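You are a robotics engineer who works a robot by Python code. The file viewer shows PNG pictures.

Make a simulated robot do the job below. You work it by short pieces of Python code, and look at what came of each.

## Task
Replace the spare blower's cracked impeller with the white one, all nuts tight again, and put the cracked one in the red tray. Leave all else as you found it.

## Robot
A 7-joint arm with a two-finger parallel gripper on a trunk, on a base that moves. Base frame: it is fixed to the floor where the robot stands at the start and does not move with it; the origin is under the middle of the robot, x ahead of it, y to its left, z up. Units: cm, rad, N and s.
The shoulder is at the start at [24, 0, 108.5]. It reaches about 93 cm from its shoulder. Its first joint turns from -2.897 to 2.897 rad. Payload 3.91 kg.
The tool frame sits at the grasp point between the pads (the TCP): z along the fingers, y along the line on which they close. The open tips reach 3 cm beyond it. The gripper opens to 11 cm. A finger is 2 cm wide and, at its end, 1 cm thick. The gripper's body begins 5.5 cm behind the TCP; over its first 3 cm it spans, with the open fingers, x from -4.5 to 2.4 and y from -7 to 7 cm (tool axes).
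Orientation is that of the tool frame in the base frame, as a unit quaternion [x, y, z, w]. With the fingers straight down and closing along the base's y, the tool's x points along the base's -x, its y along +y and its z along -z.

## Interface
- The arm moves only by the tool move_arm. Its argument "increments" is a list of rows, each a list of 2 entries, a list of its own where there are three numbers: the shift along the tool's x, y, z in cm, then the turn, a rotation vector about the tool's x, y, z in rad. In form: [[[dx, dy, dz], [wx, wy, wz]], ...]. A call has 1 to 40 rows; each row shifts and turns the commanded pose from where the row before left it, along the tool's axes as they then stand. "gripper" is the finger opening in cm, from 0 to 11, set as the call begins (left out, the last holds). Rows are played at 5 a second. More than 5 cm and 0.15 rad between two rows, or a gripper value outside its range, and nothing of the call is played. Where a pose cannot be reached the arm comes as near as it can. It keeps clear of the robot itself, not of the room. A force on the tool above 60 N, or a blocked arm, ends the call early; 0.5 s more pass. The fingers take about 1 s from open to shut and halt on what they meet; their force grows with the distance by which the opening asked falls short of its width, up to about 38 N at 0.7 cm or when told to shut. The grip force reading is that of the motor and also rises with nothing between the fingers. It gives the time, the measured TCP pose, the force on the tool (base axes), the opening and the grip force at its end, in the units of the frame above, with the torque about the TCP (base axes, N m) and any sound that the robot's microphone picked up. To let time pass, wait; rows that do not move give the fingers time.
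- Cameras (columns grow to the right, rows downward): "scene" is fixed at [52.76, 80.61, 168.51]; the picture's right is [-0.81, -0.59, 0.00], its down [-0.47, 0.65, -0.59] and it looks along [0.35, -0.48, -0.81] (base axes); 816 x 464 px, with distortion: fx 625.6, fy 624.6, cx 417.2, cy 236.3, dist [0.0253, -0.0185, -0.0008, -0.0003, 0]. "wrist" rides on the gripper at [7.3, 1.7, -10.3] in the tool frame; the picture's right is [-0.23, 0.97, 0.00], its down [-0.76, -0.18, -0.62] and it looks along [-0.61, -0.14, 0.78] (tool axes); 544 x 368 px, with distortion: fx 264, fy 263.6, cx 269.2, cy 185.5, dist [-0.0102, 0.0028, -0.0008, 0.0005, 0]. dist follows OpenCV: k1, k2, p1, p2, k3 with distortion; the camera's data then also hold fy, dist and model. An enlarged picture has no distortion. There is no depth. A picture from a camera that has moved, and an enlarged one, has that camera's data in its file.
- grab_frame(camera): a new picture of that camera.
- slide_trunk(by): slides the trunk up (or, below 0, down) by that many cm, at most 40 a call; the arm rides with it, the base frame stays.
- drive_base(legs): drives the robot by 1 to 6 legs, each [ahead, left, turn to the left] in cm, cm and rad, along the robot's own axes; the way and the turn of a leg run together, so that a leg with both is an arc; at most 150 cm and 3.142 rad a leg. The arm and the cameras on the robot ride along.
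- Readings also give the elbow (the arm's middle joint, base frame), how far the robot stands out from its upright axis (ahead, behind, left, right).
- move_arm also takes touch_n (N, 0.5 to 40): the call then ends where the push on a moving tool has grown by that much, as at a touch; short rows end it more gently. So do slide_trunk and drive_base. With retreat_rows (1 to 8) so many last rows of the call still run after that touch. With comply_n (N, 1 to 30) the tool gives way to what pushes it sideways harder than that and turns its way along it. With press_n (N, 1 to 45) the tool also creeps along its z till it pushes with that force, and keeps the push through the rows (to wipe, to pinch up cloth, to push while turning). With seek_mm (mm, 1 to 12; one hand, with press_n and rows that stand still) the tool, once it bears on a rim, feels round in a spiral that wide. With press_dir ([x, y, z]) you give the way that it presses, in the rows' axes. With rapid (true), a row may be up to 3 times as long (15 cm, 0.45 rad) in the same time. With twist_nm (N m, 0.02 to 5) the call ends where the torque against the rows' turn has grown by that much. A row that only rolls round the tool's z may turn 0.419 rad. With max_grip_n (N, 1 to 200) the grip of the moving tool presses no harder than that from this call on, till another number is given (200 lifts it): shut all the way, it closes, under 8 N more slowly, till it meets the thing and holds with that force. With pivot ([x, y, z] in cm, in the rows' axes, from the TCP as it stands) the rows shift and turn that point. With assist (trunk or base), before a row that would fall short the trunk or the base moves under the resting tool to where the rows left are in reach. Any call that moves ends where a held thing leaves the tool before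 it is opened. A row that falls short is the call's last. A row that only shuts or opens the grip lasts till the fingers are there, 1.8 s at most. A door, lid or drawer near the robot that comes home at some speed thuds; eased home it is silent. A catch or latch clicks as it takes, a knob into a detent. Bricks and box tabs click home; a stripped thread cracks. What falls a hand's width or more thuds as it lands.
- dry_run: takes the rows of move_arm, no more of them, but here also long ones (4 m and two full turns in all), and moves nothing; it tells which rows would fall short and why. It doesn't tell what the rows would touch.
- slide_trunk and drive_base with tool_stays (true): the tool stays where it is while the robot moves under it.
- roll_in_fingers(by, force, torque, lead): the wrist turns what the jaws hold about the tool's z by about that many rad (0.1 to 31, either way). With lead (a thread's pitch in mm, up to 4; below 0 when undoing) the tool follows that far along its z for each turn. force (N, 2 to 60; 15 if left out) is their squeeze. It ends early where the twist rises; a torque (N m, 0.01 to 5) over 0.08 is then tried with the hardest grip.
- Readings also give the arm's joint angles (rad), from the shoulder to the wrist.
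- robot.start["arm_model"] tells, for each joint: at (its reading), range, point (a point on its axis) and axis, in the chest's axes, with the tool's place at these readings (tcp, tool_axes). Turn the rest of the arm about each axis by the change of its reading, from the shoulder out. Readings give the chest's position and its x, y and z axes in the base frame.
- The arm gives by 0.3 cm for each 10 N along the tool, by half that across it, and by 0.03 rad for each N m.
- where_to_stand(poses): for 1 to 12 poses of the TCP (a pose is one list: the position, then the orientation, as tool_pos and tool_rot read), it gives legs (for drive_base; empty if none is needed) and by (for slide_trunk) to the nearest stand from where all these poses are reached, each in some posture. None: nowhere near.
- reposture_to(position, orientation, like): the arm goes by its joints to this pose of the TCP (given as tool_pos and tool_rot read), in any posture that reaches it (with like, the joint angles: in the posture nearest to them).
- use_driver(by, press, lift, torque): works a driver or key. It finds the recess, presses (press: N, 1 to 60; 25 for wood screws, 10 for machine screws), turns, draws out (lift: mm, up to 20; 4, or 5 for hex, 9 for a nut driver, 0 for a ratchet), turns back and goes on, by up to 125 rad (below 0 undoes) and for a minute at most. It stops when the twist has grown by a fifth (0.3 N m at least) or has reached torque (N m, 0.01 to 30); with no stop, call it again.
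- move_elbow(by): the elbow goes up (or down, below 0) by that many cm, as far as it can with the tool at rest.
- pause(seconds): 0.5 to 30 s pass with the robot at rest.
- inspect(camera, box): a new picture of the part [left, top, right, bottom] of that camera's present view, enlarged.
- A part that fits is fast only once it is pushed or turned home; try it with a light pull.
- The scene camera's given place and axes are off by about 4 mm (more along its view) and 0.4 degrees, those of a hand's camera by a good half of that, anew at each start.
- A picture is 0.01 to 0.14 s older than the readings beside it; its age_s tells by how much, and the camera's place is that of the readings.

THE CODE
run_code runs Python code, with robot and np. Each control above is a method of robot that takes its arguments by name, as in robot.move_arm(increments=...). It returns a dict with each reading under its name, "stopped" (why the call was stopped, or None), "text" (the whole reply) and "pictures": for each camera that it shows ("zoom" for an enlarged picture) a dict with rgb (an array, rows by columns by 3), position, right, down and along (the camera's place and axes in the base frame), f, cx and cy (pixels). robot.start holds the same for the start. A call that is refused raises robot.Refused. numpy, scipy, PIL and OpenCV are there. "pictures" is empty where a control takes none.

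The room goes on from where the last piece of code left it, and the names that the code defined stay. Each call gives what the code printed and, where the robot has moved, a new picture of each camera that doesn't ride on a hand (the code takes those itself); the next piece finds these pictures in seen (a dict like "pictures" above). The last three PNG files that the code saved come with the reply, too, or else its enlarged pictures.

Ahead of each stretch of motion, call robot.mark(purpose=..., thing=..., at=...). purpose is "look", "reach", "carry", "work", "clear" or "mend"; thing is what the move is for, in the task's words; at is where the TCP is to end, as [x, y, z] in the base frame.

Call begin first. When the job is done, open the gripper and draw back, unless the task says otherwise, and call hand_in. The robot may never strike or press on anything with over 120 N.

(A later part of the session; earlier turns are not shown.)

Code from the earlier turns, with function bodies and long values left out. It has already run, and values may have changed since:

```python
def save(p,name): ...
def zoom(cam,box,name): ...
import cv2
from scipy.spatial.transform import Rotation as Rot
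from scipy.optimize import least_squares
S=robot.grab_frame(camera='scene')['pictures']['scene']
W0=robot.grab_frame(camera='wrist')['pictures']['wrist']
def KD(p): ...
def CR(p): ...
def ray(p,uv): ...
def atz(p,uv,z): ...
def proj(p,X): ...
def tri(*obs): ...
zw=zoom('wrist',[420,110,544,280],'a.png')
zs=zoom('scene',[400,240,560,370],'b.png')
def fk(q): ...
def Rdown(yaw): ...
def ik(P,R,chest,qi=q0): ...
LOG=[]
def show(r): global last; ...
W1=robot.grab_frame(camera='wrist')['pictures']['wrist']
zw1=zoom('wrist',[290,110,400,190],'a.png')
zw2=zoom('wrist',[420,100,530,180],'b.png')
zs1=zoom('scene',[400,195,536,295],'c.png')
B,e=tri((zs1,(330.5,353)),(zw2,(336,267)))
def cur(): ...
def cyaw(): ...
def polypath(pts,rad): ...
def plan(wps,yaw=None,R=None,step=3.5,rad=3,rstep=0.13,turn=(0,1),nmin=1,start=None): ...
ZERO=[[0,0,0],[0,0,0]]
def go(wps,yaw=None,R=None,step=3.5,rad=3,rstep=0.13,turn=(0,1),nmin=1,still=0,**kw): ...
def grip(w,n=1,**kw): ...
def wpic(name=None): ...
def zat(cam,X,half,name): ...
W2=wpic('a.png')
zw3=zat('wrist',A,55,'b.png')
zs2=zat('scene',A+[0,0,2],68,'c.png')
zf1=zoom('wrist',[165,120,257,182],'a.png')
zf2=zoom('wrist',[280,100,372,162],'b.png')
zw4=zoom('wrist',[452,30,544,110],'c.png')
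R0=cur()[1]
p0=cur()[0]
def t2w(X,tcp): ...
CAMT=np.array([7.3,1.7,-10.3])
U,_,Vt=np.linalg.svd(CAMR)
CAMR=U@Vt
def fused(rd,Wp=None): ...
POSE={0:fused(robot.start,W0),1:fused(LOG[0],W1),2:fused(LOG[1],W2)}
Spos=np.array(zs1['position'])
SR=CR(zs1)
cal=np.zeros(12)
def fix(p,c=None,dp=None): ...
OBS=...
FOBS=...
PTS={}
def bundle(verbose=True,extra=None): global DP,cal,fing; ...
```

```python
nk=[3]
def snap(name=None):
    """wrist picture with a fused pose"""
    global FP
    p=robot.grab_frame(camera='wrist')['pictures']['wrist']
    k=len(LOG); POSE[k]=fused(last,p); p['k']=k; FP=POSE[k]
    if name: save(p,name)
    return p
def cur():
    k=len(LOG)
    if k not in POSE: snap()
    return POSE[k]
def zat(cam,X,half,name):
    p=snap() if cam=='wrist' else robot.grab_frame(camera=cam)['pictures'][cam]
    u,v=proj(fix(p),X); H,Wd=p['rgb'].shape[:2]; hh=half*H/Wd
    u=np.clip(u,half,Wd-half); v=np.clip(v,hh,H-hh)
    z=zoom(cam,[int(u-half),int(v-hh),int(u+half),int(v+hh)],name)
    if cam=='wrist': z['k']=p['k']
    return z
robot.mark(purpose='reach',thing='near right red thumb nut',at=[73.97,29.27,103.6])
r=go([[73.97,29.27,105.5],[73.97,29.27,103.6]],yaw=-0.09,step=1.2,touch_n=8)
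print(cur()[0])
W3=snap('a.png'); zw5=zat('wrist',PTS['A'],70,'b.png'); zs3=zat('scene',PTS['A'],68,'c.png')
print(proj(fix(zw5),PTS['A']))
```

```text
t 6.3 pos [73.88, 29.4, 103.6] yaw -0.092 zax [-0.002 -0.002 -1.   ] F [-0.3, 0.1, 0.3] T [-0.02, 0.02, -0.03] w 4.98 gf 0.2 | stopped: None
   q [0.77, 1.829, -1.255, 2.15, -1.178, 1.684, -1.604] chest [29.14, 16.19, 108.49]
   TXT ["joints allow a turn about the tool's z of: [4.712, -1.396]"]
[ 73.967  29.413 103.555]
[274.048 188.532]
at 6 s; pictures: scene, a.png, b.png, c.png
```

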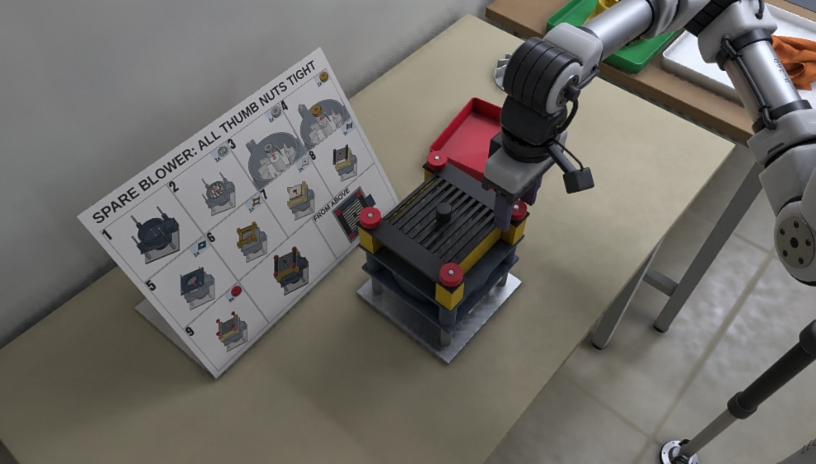

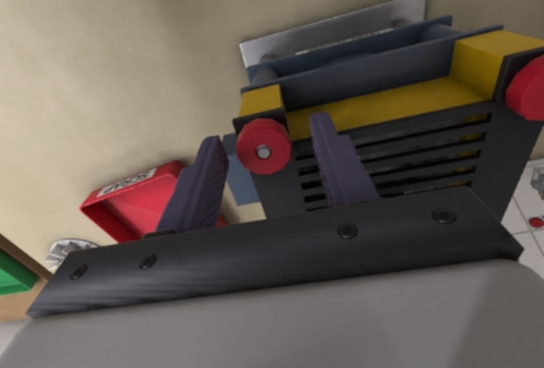

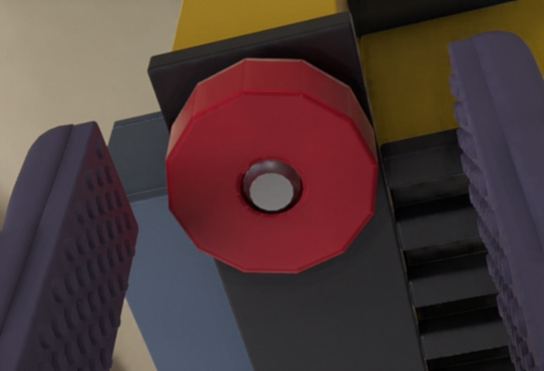

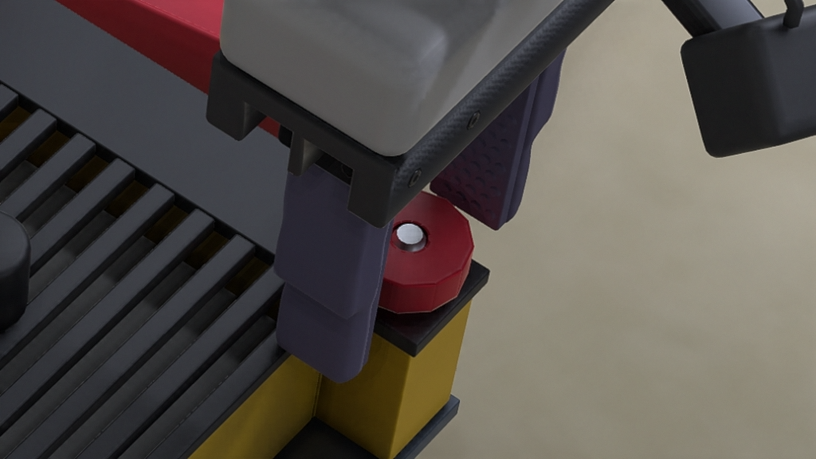

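```python
OBS+=[('A',zw5,(271,191),1.5),('gA',zw5,(149,71),2.5),('gA2',zw5,(351,24),2.5),('A',zs3,(410,234),1.5),('b1',W3,(238.5,43),1)]
FOBS+=[(zs3,W3['k'],4.98,1,-1,(494,231),3)]
bundle()
A=PTS['A']
V=np.array([atz(fix(zw5),uv,A[2]-0.3) for uv in [(243,93),(302,94),(350,118),(377,162),(374,210),(347,250),(298,273),(241,271),(195,248),(168,205),(166,156),(195,115)]])
c=V.mean(0);print(c,np.linalg.norm(V-c,axis=1),np.degrees(np.arctan2((V-c)[:,1],(V-c)[:,0]))%30)
print(cur()[0],cyaw())
```

```text
cal [-0.11   0.116 -0.074 -0.    -0.002  0.003  0.201 -0.002  0.036  0.005
 -0.004  0.001] 
sd [0.071 0.05  0.139 0.003 0.003 0.002 0.312 0.348 0.346 0.004 0.004 0.003] fing [0.947 0.087 3.046] rms 0.381395432004676 max 1.2265902374294626 27
A [ 73.938  29.256 101.818] [0.075 0.043 0.161]
B [ 75.19   43.252 101.768] [0.088 0.073 0.17 ]
b1 [71.416 26.948 81.852] [0.126 0.126 0.398]
b2 [73.09  45.996 82.197] [0.171 0.152 0.326]
gA [ 72.409  27.882 100.131] [0.082 0.053 0.19 ]
gA2 [ 72.64   30.864 100.215] [0.082 0.047 0.186]
gB [ 73.879  44.884 100.174] [0.092 0.086 0.182]
o1 [77.622 23.38  93.886] [0.15  0.096 0.294]
o2 [77.462 23.493 89.946] [0.157 0.103 0.34 ]
tc [ 54.176 -24.107  81.387] [0.265 0.698 0.81 ]
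[ 74.046  29.201 101.518] [1.467 1.472 1.505 1.516 1.516 1.551 1.56  1.551 1.555 1.512 1.523 1.494] [25.433 24.691 26.118 26.122 26.17  26.549 25.465 23.604 24.364 23.455
 23.094 23.856]
[ 73.967  29.413 103.555] -0.09273617144325329
at 6 s; pictures: none, as the robot has not moved
```

```python
robot.mark(purpose='work',thing='near right red thumb nut',at=[73.96,29.26,103.55])
r=go([[73.96,29.26,103.55]],yaw=-0.35,gripper=3.8)
print(cur()[0])
r=show(robot.roll_in_fingers(by=-6.28,force=20,torque=1.0,lead=-1.5))
print(cur()[0])
W4=snap('a.png'); zw6=zat('wrist',PTS['A'],70,'b.png'); zs4=zat('scene',PTS['A'],68,'c.png')
```

```text
t 7.2 pos [74.04, 29.14, 103.49] yaw -0.348 zax [-0.002  0.    -1.   ] F [-1.0, 0.3, 0.0] T [-0.01, -0.01, 0.04] w 3.79 gf 0.1 | stopped: None
   q [0.794, 1.874, -1.279, 2.154, -1.157, 1.637, -1.374] chest [29.13, 16.2, 108.69]
   TXT ["joints allow a turn about the tool's z of: [4.363, -1.745]"]
[ 74.063  29.14  103.535]
t 37.5 pos [73.9, 29.22, 103.72] yaw -0.354 zax [-0.003 -0.004 -1.   ] F [-0.3, -0.3, 0.8] T [0.02, -0.04, 0.06] w 4.38 gf 0.1 | stopped: None
   q [0.768, 1.813, -1.244, 2.15, -1.185, 1.703, -1.339] chest [29.11, 16.14, 108.53]
   TXT ['mean force: [0.12, -0.11, 0.22]', 'fingers rolled: -6.283', 'strokes: 3']
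[ 73.917  29.238 103.673]
at 38 s; pictures: scene, a.png, b.png, c.png
```

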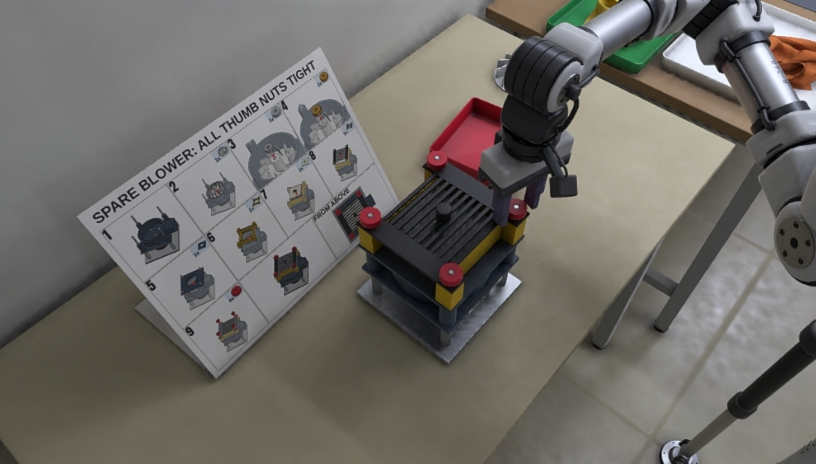

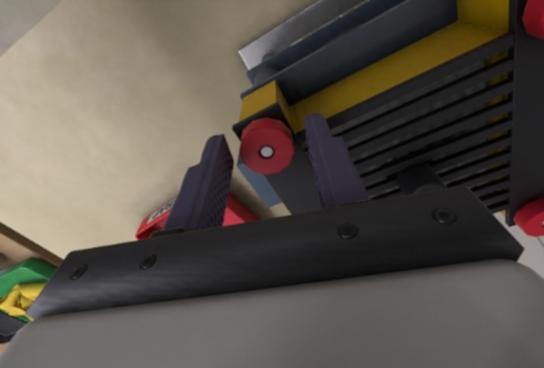

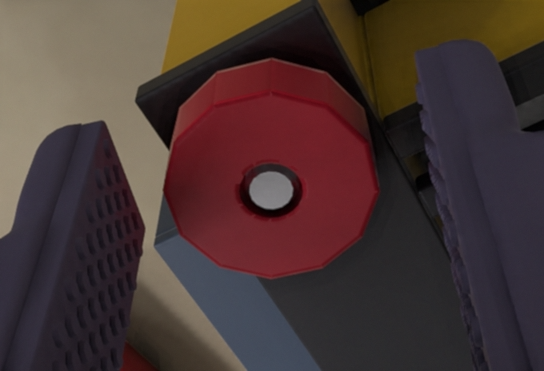

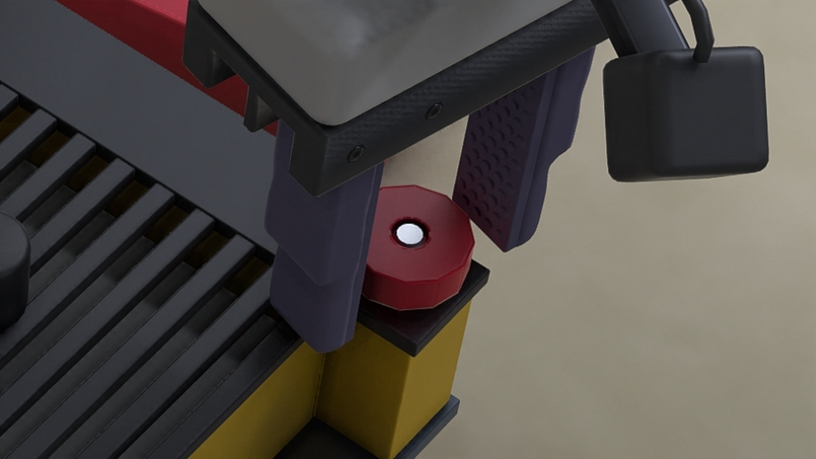

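```python
import datetime
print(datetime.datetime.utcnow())
OBS+=[('A',zw6,(271,190),1.5),('gA',zw6,(136,98),2.5)]
r=show(robot.roll_in_fingers(by=-31,force=15,lead=-1.5))
print(cur()[0]);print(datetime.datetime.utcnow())
W5=snap('a.png'); zw7=zat('wrist',PTS['A'],70,'b.png'); zs5=zat('scene',PTS['A'],68,'c.png')
```

```text
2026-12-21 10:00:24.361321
t 106.3 pos [73.8, 29.28, 104.52] yaw 1.036 zax [-0.001 -0.003 -1.   ] F [-0.8, 0.4, -1.2] T [0.02, 0.0, -0.01] w 2.72 gf 13.9 | stopped: it has come off its thread and is still held
   q [0.744, 1.768, -1.189, 2.135, -1.194, 1.778, -2.709] chest [29.2, 16.18, 108.15]
   TXT ['fingers rolled: -17.104', 'strokes: 6', 'stopped: it has come off its thread and is still held']
[ 73.922  29.224 104.534]
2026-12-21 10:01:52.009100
at 106 s; pictures: scene, a.png, b.png, c.png
```

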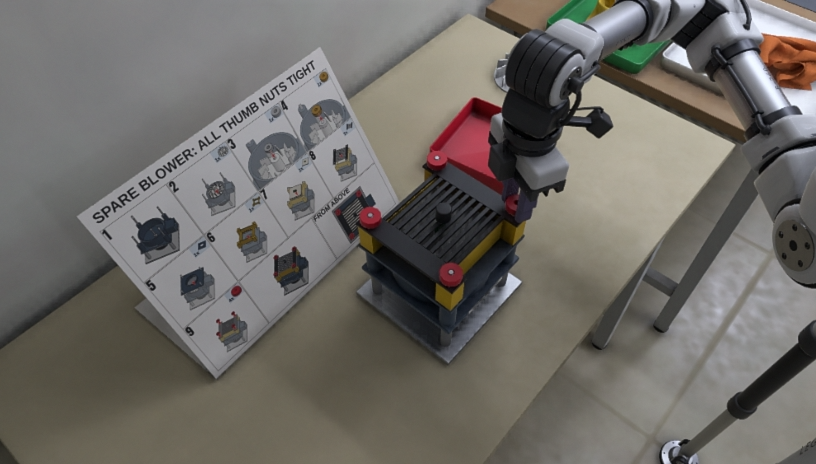

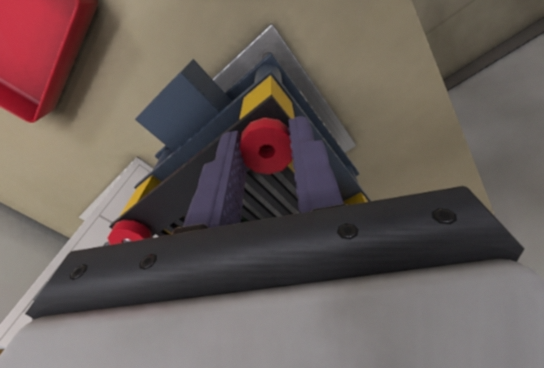

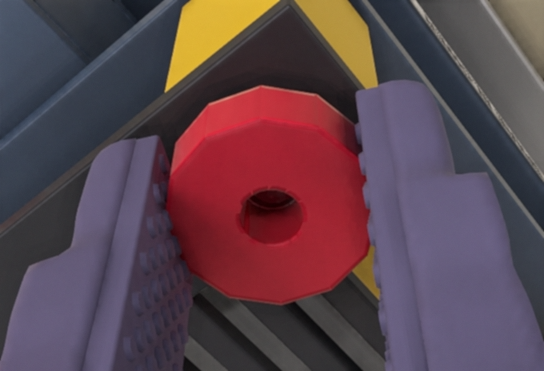

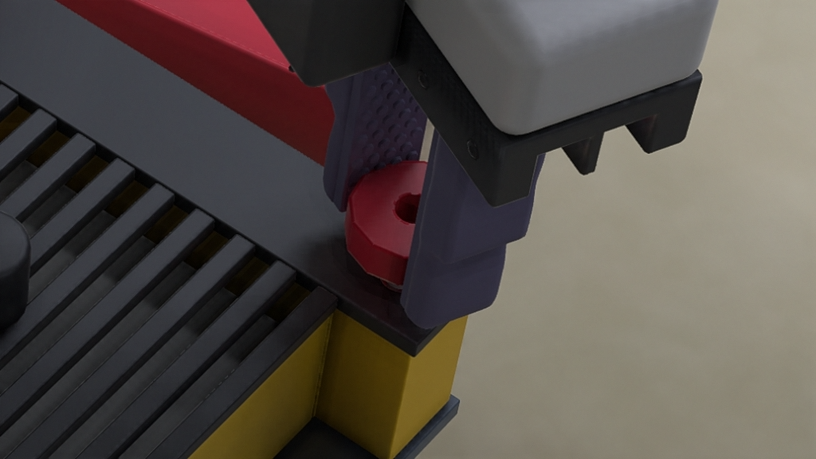

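```python
OBS+=[('gA',zw7,(293,-2),6)]
OBS.pop()
OFF={'A':cur()[0].copy()}
Y0=-0.09
PARK={'A':np.array([64.3,24.0]),'D':np.array([64.8,30.0]),'C':np.array([65.3,36.0]),'B':np.array([65.8,42.0])}
p=cur()[0]
robot.mark(purpose='carry',thing='near right red thumb nut',at=[64.3,24,84.8])
r=go([[p[0],p[1],108.5],[64.3,24,107],[64.3,24,86.4]],yaw=Y0,rad=[2.2,5],turn=(0.06,0.6),step=3)
W6=snap('a.png')
r=go([[64.3,24,83.6]],yaw=Y0,step=0.3,touch_n=3)
print(cur()[0])
zw8=zat('wrist',cur()[0]-[0,0,2.5],70,'b.png'); zs6=zat('scene',cur()[0]-[0,0,2.5],68,'c.png')
```

```text
t 109.4 pos [64.39, 24.01, 93.96] yaw -0.086 zax [-0.002  0.    -1.   ] F [-0.1, -0.1, -0.5] T [-0.01, -0.01, 0.0] w 2.68 gf 36.2 | stopped: None
   q [1.025, 1.812, -1.396, 2.562, -1.292, 1.463, -1.51] chest [29.15, 16.12, 108.28]
   TXT ['out of reach, approached as far as the arm can: row 15 (row 15: joint 4 at its end (1 is at the shoulder); short by 2.0 cm and 0.0 rad)', "joints allow a turn about the tool's z of: [4.538, -1.571]"]
t 111.2 pos [64.65, 24.03, 92.46] yaw -0.088 zax [-0.01  -0.004 -1.   ] F [-0.1, 0.1, 0.0] T [0.03, 0.01, 0.02] w 2.68 gf 36.0 | stopped: None
   q [1.007, 1.799, -1.457, 2.56, -1.34, 1.445, -1.503] chest [29.15, 16.12, 108.28]
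   TXT ['out of reach, approached as far as the arm can: row 8 (row 8: joint 4 at its end (1 is at the shoulder); short by 0.4 cm and 0.0 rad)', "joints allow a turn about the tool's z of: [4.538, -1.571]"]
[64.702 24.103 92.441]
at 111 s; pictures: scene, a.png, b.png, c.png
```

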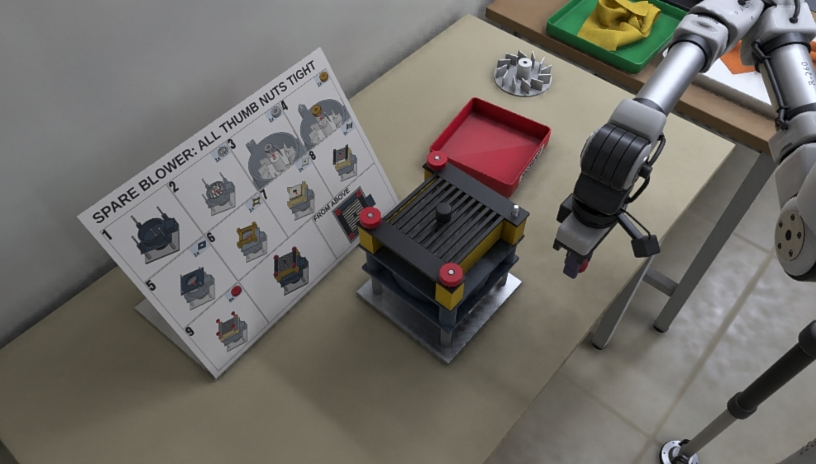

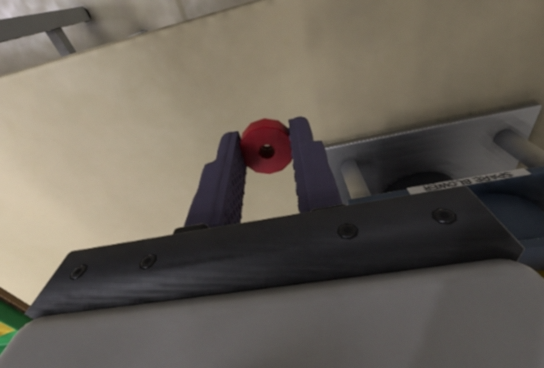

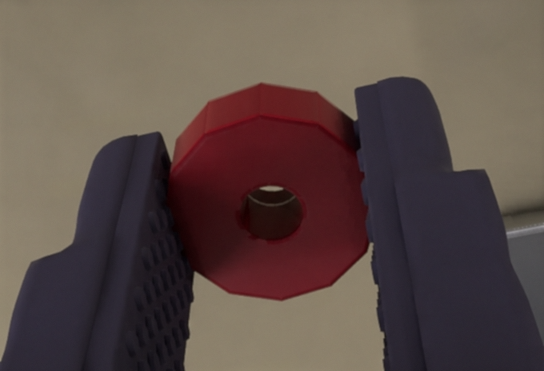

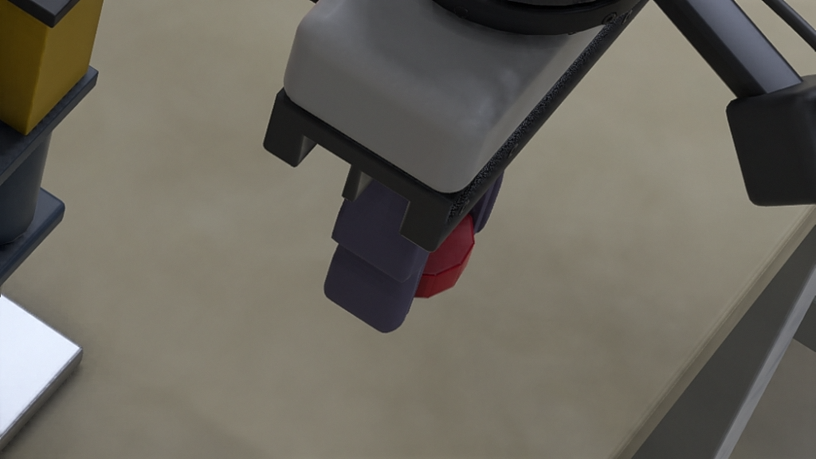

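```python
def dry(wps,yaw=None,**kw):
    rows=plan(wps,yaw,**kw)
    r=robot.dry_run(increments=rows); return r['text']
for P in [(65,31),(65.4,37),(65.9,43),(66.4,49)]:
    print(P,dry([[P[0],P[1],90],[P[0],P[1],84]],Y0))
for P in [(70,8),(69,-12),(73,60),(89,57)]:
    print(P,dry([[P[0],P[1],95],[P[0],P[1],85]],Y0))
```

```text
(65, 31) every row is in reach
(65.4, 37) every row is in reach
(65.9, 43) every row is in reach
(66.4, 49) every row is in reach
(70, 8) every row is in reach
(69, -12) would fall short: row 3 (row 3: joint 4 at its end (1 is at the shoulder); short by 3.1 cm and 0.0 rad; another posture of the arm reaches the last pose; with assist the robot looks for a place from which the rows are in reach)
(73, 60) every row is in reach
(89, 57) every row is in reach
at 111 s; pictures: scene
```

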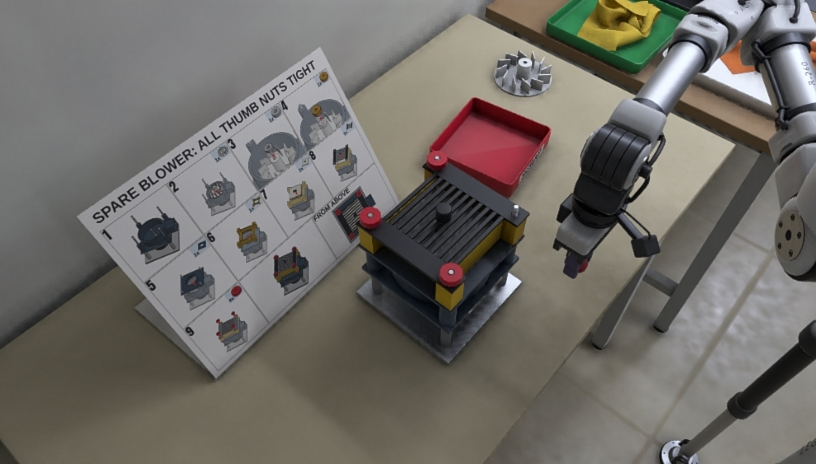

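```python
def go(wps,yaw=None,R=None,step=3.5,rad=3,rstep=0.13,turn=(0,1),nmin=1,still=0,check=True,**kw):
    rows=plan(wps,yaw,R,step,rad,rstep,turn,nmin)+[ZERO]*still
    assert len(rows)<=40,len(rows)
    if check:
        t=robot.dry_run(increments=rows)['text']
        assert t.startswith('every row is in reach'),t
    return show(robot.move_arm(increments=rows,**kw))
PARK={'A':np.array([65,31.0]),'D':np.array([65.4,37.0]),'C':np.array([65.9,43.0]),'B':np.array([66.4,49.0])}
robot.mark(purpose='carry',thing='near right red thumb nut',at=[65,31,84.8])
r=go([[65,31,90],[65,31,86.3]],yaw=Y0,rad=3,step=2.5)
r=go([[65,31,83.6]],yaw=Y0,step=0.3,touch_n=3)
print(cur()[0])
W6=snap('a.png')
zw8=zat('wrist',cur()[0]-[0,0,2.5],70,'b.png'); zs6=zat('scene',cur()[0]-[0,0,2.5],68,'c.png')
```

```text
t 113.1 pos [65.01, 31.15, 86.21] yaw -0.088 zax [-0.004 -0.002 -1.   ] F [0.1, -0.3, 0.0] T [0.01, 0.03, -0.01] w 2.68 gf 36.2 | stopped: None
   q [0.7, 1.759, -1.691, 2.482, -1.546, 1.349, -1.286] chest [29.14, 16.12, 108.28]
   TXT ["joints allow a turn about the tool's z of: [4.189, -1.571]"]
t 115.0 pos [64.99, 31.03, 85.21] yaw -0.084 zax [ 0.004 -0.    -1.   ] F [-0.4, -0.5, 0.7] T [-0.02, 0.0, 0.0] w 2.68 gf 36.1 | stopped: stopped in row 7: the force on the tool changed by as much as was asked; the commanded pose now lies on the row's line, as far along as the tool got
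   q [0.7, 1.747, -1.726, 2.485, -1.59, 1.333, -1.279] chest [29.13, 16.11, 108.27]
   TXT ["joints allow a turn about the tool's z of: [4.189, -1.571]", "stopped in row 7: the force on the tool changed by as much as was asked; the commanded pose now lies on the row's line, as far along as the tool got"]
[65.017 31.009 85.115]
at 115 s; pictures: scene, a.png, b.png, c.png
```

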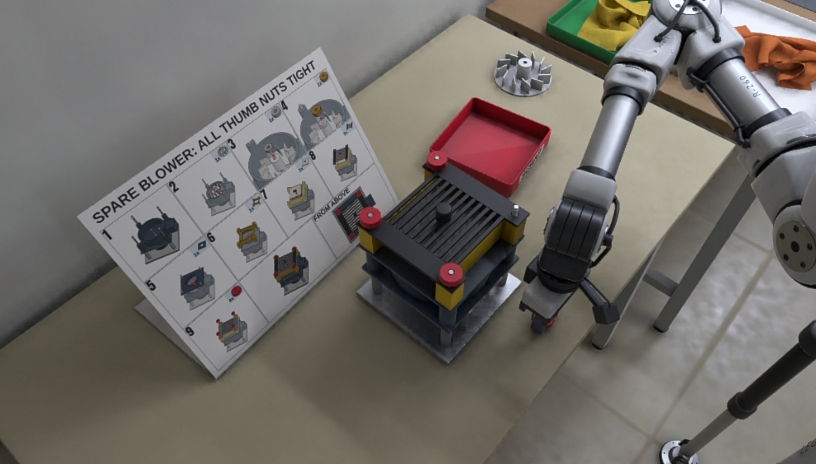

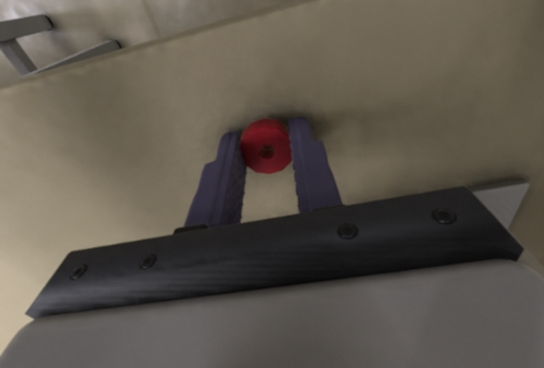

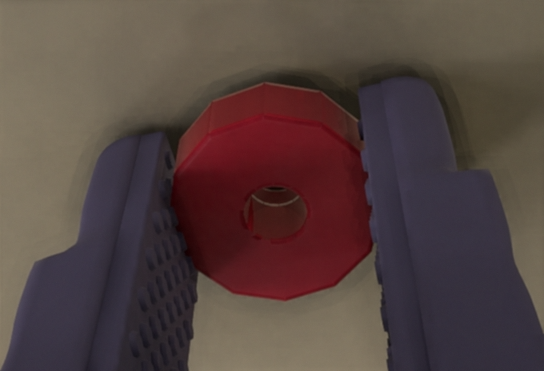

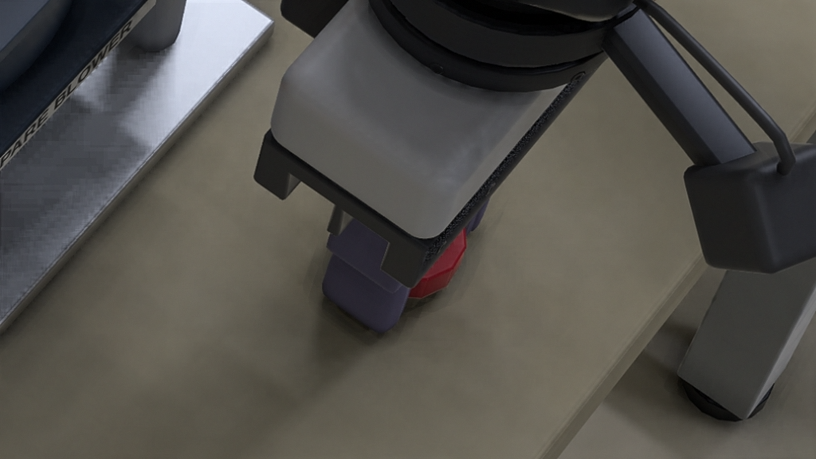

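```python
PARKED={'A':(cur()[0].copy(),cyaw())}
OBS+=[('b2',W6,(529.5,181.5),1.2)]
STUD={'A':np.array([73.93,29.24]),'B':np.array([75.19,43.24]),'C':np.array([89.14,41.99]),'D':np.array([87.88,27.99])}
def find_stud(z,X,rad=45):
    u,v=proj(fix(z),X); im=z['rgb'].astype(float)
    yy,xx=np.mgrid[:im.shape[0],:im.shape[1]]
    near=(xx-u)**2+(yy-v)**2<rad**2
    g=cv2.GaussianBlur(im[...,1],(0,0),1)
    m=(g>0.5*(np.percentile(g[near],97)+np.percentile(g[near],40)))&near
    m=cv2.morphologyEx(m.astype(np.uint8),cv2.MORPH_OPEN,np.ones((7,7),np.uint8))
    n,lab,st,ce=cv2.connectedComponentsWithStats(m)
    i=1+np.argmax(st[1:,4]); return ce[i],st[i],(u,v)
def to_nut(n,name,yaw=-0.35):
    p=cur()[0]; s=STUD[n]
    robot.mark(purpose='clear',thing='parked red thumb nut',at=[p[0],p[1],p[2]])
    grip(4.6)
    robot.mark(purpose='reach',thing=name,at=[s[0],s[1],103.5])
    go([[p[0],p[1],109],[s[0],s[1],109],[s[0],s[1],103.5]],yaw=yaw,rad=[4,3],turn=(0.15,0.85),step=3.2)
    print(cur()[0])
    w=snap('a.png'); z=zat('wrist',[s[0],s[1],101.8],70,'b.png'); zat('scene',[s[0],s[1],101.8],68,'c.png')
    c,st,pr=find_stud(z,[s[0],s[1],101.8]); print(c,st,pr,atz(fix(z),c,101.8))
    return z,c
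zB,cB=to_nut('B','near left red thumb nut')
```

```text
t 115.8 pos [65.0, 31.03, 85.21] yaw -0.084 zax [ 0.004 -0.    -1.   ] F [-0.4, -0.6, 1.1] T [0.01, -0.01, 0.0] w 4.59 gf 0.1 | stopped: None
   q [0.7, 1.747, -1.726, 2.485, -1.59, 1.333, -1.279] chest [29.14, 16.12, 108.28]
   TXT ['mean force: [0.18, 0.3, 0.25]', "joints allow a turn about the tool's z of: [4.189, -1.571]"]
t 119.5 pos [75.25, 43.3, 103.59] yaw -0.356 zax [-0.004  0.003 -1.   ] F [0.3, -0.1, -0.5] T [0.01, -0.01, 0.02] w 4.59 gf 0.1 | stopped: None
   q [0.36, 1.89, -1.379, 1.89, -1.204, 1.641, -1.211] chest [29.14, 16.12, 108.29]
   TXT ["joints allow a turn about the tool's z of: [4.189, -1.745]"]
[ 75.271  43.297 103.586]
[266.205 190.351] [ 245  172   43   38 1299] (np.float64(272.49717262212664), np.float64(188.5144937529488)) [ 75.166  43.151 101.8  ]
at 119 s; pictures: scene, a.png, b.png, c.png
```

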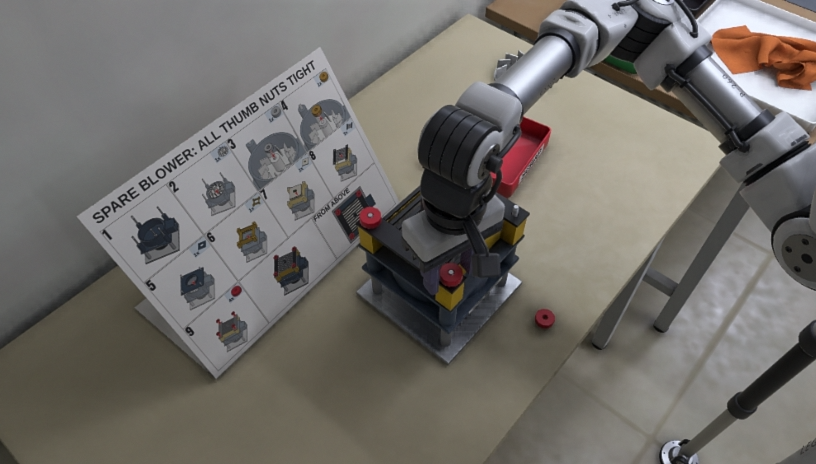

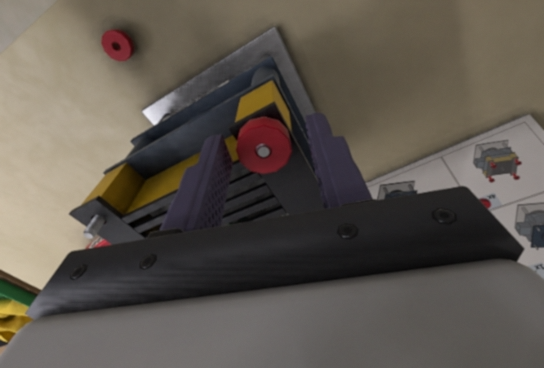

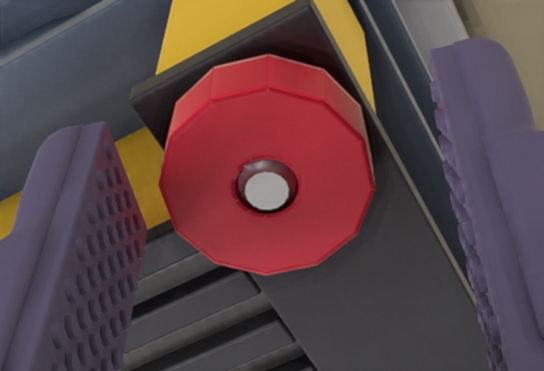

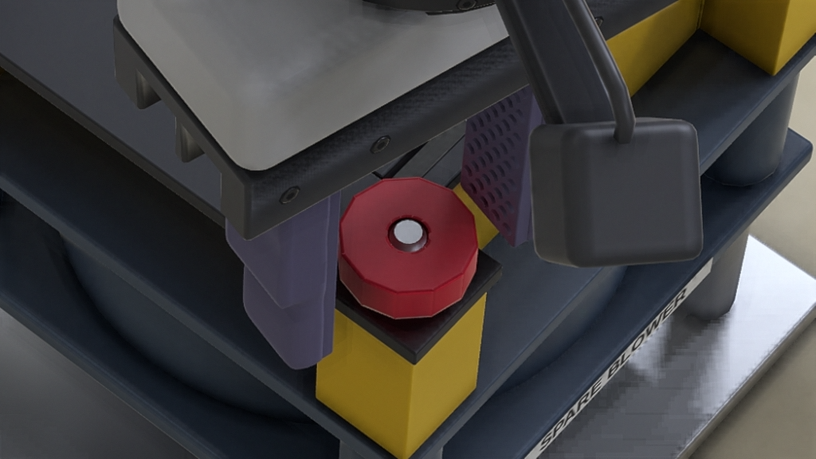

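```python
OBS+=[('B',zB,tuple(cB),1.5)]
robot.mark(purpose='work',thing='near left red thumb nut',at=[75.2,43.2,104.5])
r=show(robot.roll_in_fingers(by=-31,force=20,torque=1.0,lead=-1.5))
print(cur()[0])
z=zat('wrist',cur()[0]-[0,0,2.2],70,'b.png'); z=zat('scene',cur()[0]-[0,0,2.5],68,'c.png')
```

```text
t 189.3 pos [75.06, 43.14, 103.89] yaw 1.049 zax [ 0.007 -0.    -1.   ] F [0.2, 0.0, 0.0] T [-0.03, 0.01, 0.03] w 4.31 gf 0.0 | stopped: None
   q [0.319, 1.742, -1.262, 1.894, -1.312, 1.805, -2.562] chest [29.14, 16.23, 108.11]
   TXT ['mean force: [-0.17, -0.14, 0.01]', 'fingers rolled: -17.104', 'strokes: 6']
[ 75.105  43.222 103.932]
at 189 s; pictures: scene, b.png, c.png
```

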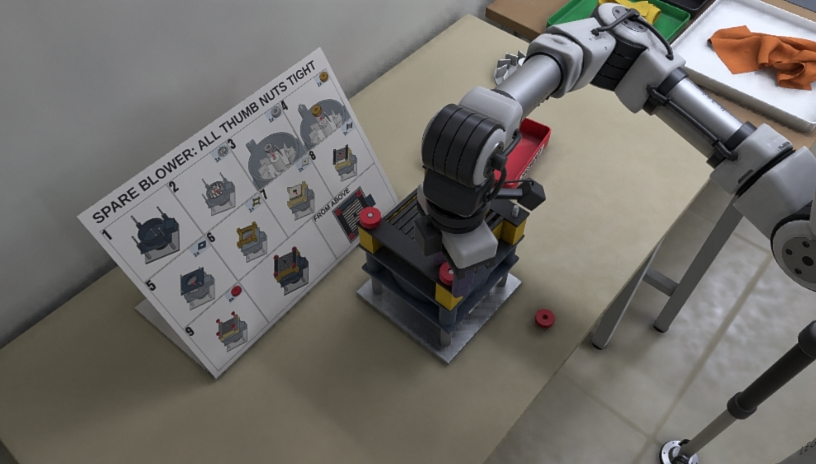

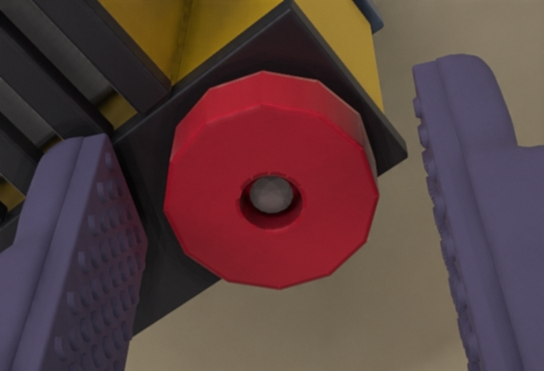

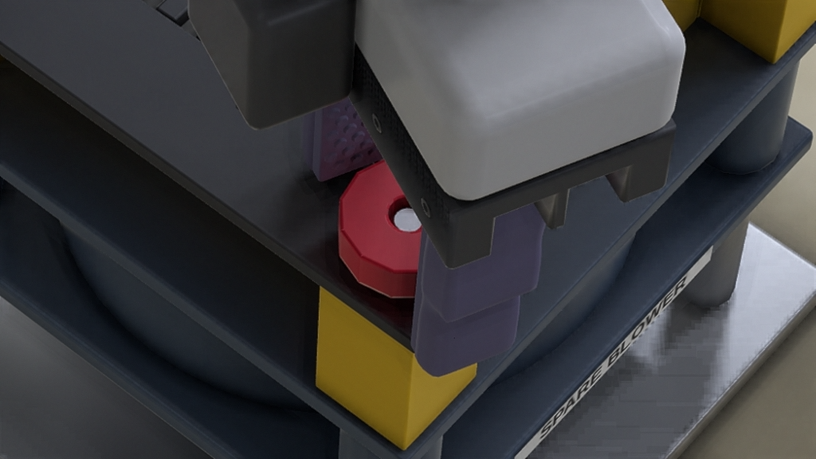

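```python
r=show(robot.roll_in_fingers(by=-15,force=15,lead=-1.5))
print(cur()[0])
z=zat('wrist',cur()[0]-[0,0,2.2],70,'b.png'); z=zat('scene',cur()[0]-[0,0,2.5],68,'c.png')
```

```text
t 218.1 pos [75.11, 43.16, 104.64] yaw 1.052 zax [ 0.007  0.004 -1.   ] F [0.4, 0.0, -0.5] T [-0.01, 0.0, -0.02] w 2.72 gf 13.9 | stopped: it has come off its thread and is still held
   q [0.333, 1.787, -1.278, 1.887, -1.274, 1.772, -2.574] chest [29.17, 16.17, 107.95]
   TXT ['fingers rolled: -6.283', 'strokes: 3', 'stopped: it has come off its thread and is still held']
[ 75.113  43.178 104.484]
at 218 s; pictures: scene, b.png, c.png
```

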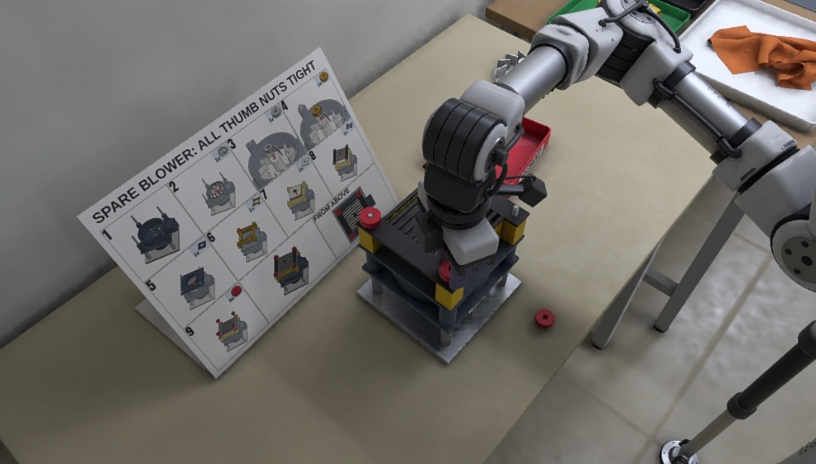

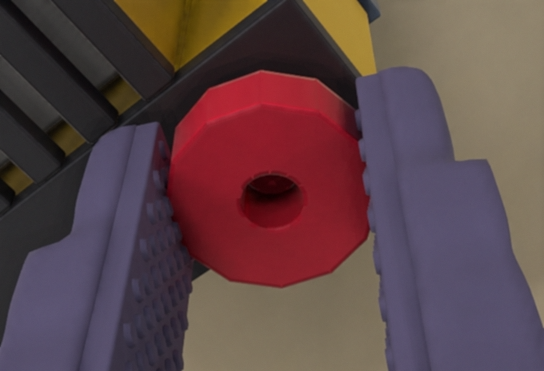

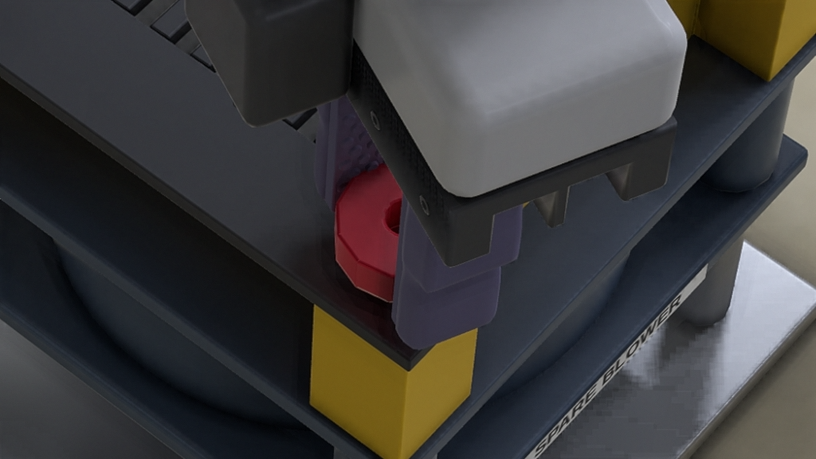

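```python
OFF['B']=cur()[0].copy()
def park_nut(n,xy,name):
    p=cur()[0]
    robot.mark(purpose='carry',thing=name,at=[xy[0],xy[1],85.15])
    go([[p[0],p[1],109],[xy[0],xy[1],108.5],[xy[0],xy[1],85.9]],yaw=Y0,rad=[2.2,5],turn=(0.06,0.62),step=3.2)
    r=go([[xy[0],xy[1],84.3]],yaw=Y0,step=0.3,touch_n=3)
    assert r['stopped'] and 'force' in r['stopped']
    PARKED[n]=(cur()[0].copy(),cyaw()); print('parked',PARKED[n])
park_nut('B',(65.4,37),'near left red thumb nut')
zC,cC=to_nut('C','far left red thumb nut')
```

```text
t 222.2 pos [65.39, 36.85, 86.0] yaw -0.088 zax [ 0.002 -0.004 -1.   ] F [-0.1, 0.0, -0.2] T [-0.02, 0.01, 0.01] w 2.69 gf 36.5 | stopped: None
   q [0.499, 1.74, -1.684, 2.37, -1.532, 1.375, -1.197] chest [29.17, 16.23, 107.79]
   TXT ["joints allow a turn about the tool's z of: [4.189, -1.745]"]
t 223.9 pos [65.52, 36.94, 85.14] yaw -0.088 zax [ 0.002 -0.004 -1.   ] F [0.4, -0.6, 0.9] T [-0.01, -0.03, -0.02] w 2.69 gf 36.6 | stopped: stopped in row 6: the force on the tool changed by as much as was asked; the commanded pose now lies on the row's line, as far along as the tool got
   q [0.497, 1.73, -1.709, 2.368, -1.557, 1.365, -1.196] chest [29.15, 16.22, 107.78]
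   TXT ["joints allow a turn about the tool's z of: [4.189, -1.745]", "stopped in row 6: the force on the tool changed by as much as was asked; the commanded pose now lies on the row's line, as far along as the tool got"]
parked (array([65.551, 36.94 , 85.056]), -0.08807069297494258)
t 224.7 pos [65.53, 36.92, 85.15] yaw -0.088 zax [-0.002  0.002 -1.   ] F [0.1, 0.6, -0.2] T [0.01, 0.03, -0.01] w 4.61 gf 0.0 | stopped: None
   q [0.503, 1.726, -1.707, 2.368, -1.555, 1.36, -1.203] chest [29.16, 16.22, 107.79]
   TXT ['mean force: [-0.13, -0.26, 0.09]', "joints allow a turn about the tool's z of: [4.189, -1.745]"]
t 229.0 pos [88.77, 42.04, 103.77] yaw -0.352 zax [ 0.005  0.003 -1.   ] F [-0.7, -0.2, -0.2] T [-0.01, -0.03, -0.04] w 4.61 gf 0.1 | stopped: None
   q [0.288, 1.864, -1.482, 1.468, -1.29, 1.681, -1.581] chest [29.14, 16.07, 108.6]
   TXT ["joints allow a turn about the tool's z of: [4.712, -1.396]"]
[ 88.902  41.972 103.773]
[265.173 185.992] [ 245  168   42   37 1227] (np.float64(273.68304993765), np.float64(186.74029231223375)) [ 89.064  41.897 101.8  ]
at 229 s; pictures: scene, a.png, b.png, c.png
```

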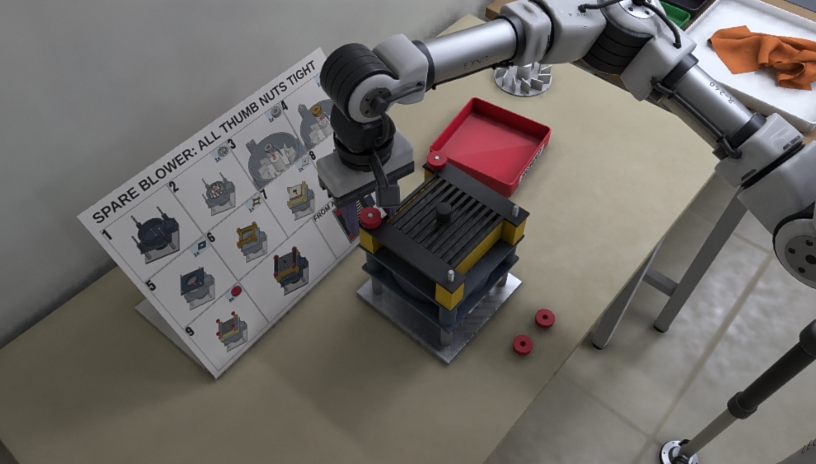

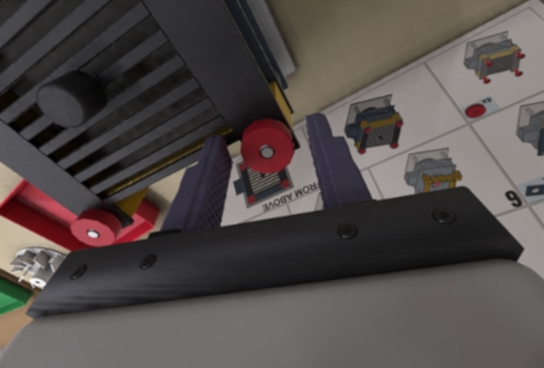

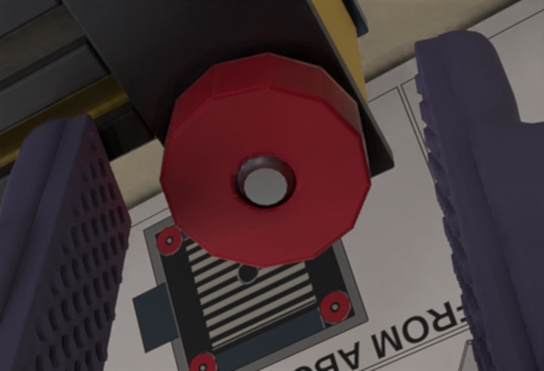

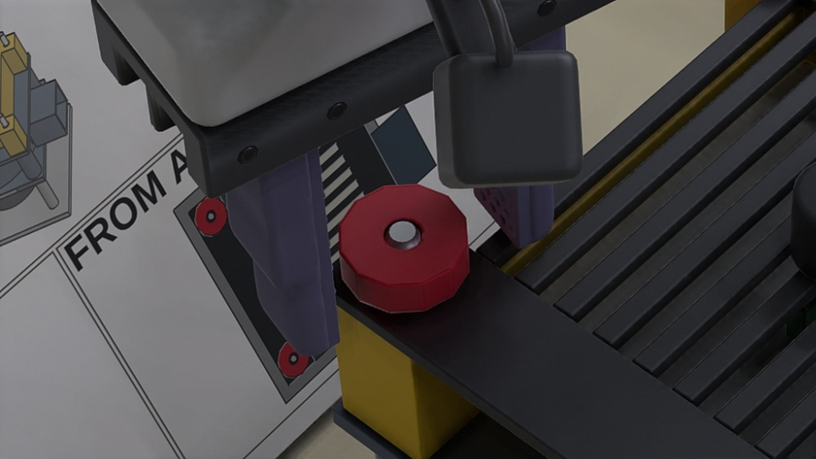

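```python
OBS+=[('C',zC,tuple(cC),1.5),('C',S,(370.3,215.5),0.7)]
def undo(n,name):
    robot.mark(purpose='work',thing=name,at=list(cur()[0]+[0,0,1]))
    r=show(robot.roll_in_fingers(by=-31,force=20,torque=1.0,lead=-1.5))
    if not r['stopped']:
        r=show(robot.roll_in_fingers(by=-12,force=15,lead=-1.5))
    print(cur()[0]); OFF[n]=cur()[0].copy()
    z=zat('wrist',cur()[0]-[0,0,2.2],70,'b.png'); zat('scene',cur()[0]-[0,0,2.5],68,'c.png')
    return r
r=go([[89.07,41.9,103.55]],yaw=-0.35,gripper=4.0)
r=undo('C','far left red thumb nut')
```

```text
t 229.8 pos [89.2, 41.91, 103.58] yaw -0.352 zax [-0.002 -0.002 -1.   ] F [0.0, -0.1, 1.1] T [0.04, 0.0, 0.0] w 3.97 gf 0.1 | stopped: None
   q [0.283, 1.861, -1.487, 1.456, -1.29, 1.684, -1.59] chest [29.14, 16.06, 108.6]
   TXT ["joints allow a turn about the tool's z of: [4.712, -1.396]"]
t 299.4 pos [89.08, 41.98, 103.84] yaw 0.683 zax [ 0.014  0.003 -1.   ] F [-0.1, 0.2, 0.3] T [0.03, -0.02, 0.01] w 4.29 gf 0.2 | stopped: None
   q [0.276, 1.778, -1.386, 1.468, -1.391, 1.766, -2.597] chest [29.14, 16.07, 108.6]
   TXT ['mean force: [-0.01, 0.1, 0.02]', 'fingers rolled: -16.755', 'strokes: 6']
t 328.8 pos [88.97, 41.95, 104.57] yaw 0.683 zax [ 0.017  0.006 -1.   ] F [0.0, -0.3, -0.2] T [-0.02, -0.04, 0.0] w 2.72 gf 13.9 | stopped: it has come off its thread and is still held
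   q [0.276, 1.784, -1.377, 1.464, -1.388, 1.773, -2.597] chest [29.14, 16.07, 108.6]
   TXT ['fingers rolled: -6.283', 'strokes: 3', 'stopped: it has come off its thread and is still held']
[ 89.052  41.873 104.572]
at 329 s; pictures: scene, b.png, c.png
```

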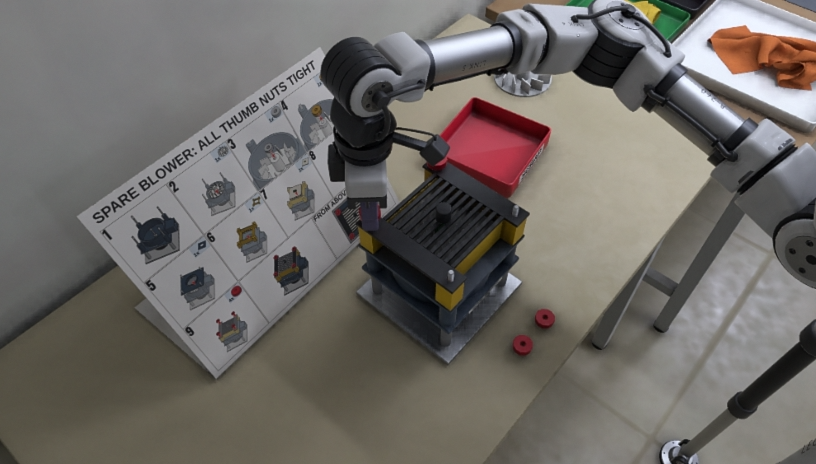

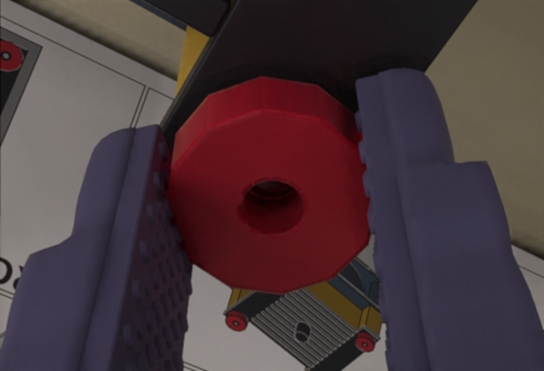

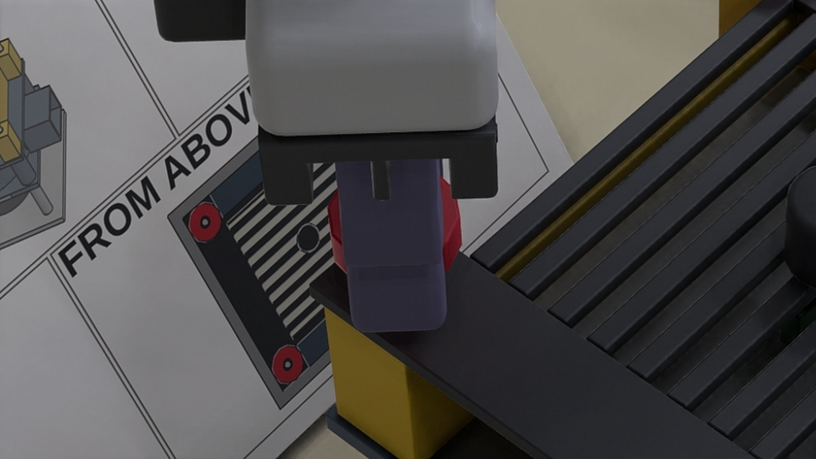

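```python
STUD['B']=np.array([75.14,43.18]);STUD['C']=np.array([89.07,41.9]);STUD['D']=np.array([87.86,27.96])
park_nut('C',(65.9,43),'far left red thumb nut')
zD,cD=to_nut('D','far right red thumb nut')
```

```text
t 332.6 pos [65.83, 43.08, 85.84] yaw -0.090 zax [-0.002  0.    -1.   ] F [0.0, 0.4, 0.2] T [0.03, 0.0, -0.02] w 2.66 gf 36.9 | stopped: None
   q [0.316, 1.681, -1.695, 2.231, -1.559, 1.405, -1.145] chest [29.09, 16.15, 108.71]
   TXT ["joints allow a turn about the tool's z of: [4.189, -1.745]"]
t 334.3 pos [65.98, 42.93, 85.12] yaw -0.090 zax [-0.002  0.    -1.   ] F [-0.3, -0.6, 0.3] T [0.01, -0.04, 0.01] w 2.66 gf 36.4 | stopped: stopped in row 6: the force on the tool changed by as much as was asked; the commanded pose now lies on the row's line, as far along as the tool got
   q [0.316, 1.674, -1.712, 2.229, -1.576, 1.396, -1.145] chest [29.07, 16.14, 108.71]
   TXT ["joints allow a turn about the tool's z of: [4.014, -1.745]", "stopped in row 6: the force on the tool changed by as much as was asked; the commanded pose now lies on the row's line, as far along as the tool got"]
parked (array([65.992, 42.962, 85.079]), -0.0895107565967323)
t 335.1 pos [65.98, 42.93, 85.12] yaw -0.090 zax [-0.002  0.    -1.   ] F [-0.2, -0.2, 0.0] T [-0.02, 0.03, 0.0] w 4.58 gf 0.1 | stopped: None
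   q [0.316, 1.674, -1.712, 2.229, -1.576, 1.396, -1.145] chest [29.08, 16.15, 108.71]
   TXT ['mean force: [-0.05, 0.03, 0.36]', "joints allow a turn about the tool's z of: [4.014, -1.745]"]
t 339.5 pos [87.59, 27.89, 103.52] yaw -0.346 zax [-0.002 -0.002 -1.   ] F [0.3, 0.1, 0.2] T [0.01, -0.04, 0.0] w 4.58 gf 0.1 | stopped: None
   q [0.658, 1.819, -1.388, 1.724, -1.293, 1.709, -1.688] chest [29.09, 16.15, 108.71]
   TXT ["joints allow a turn about the tool's z of: [4.712, -1.222]"]
[ 87.614  27.905 103.514]
[278.057 191.131] [ 257  173   43   37 1271] (np.float64(273.26471969464944), np.float64(188.71678769758805)) [ 87.929  27.994 101.8  ]
at 340 s; pictures: scene, a.png, b.png, c.png
```

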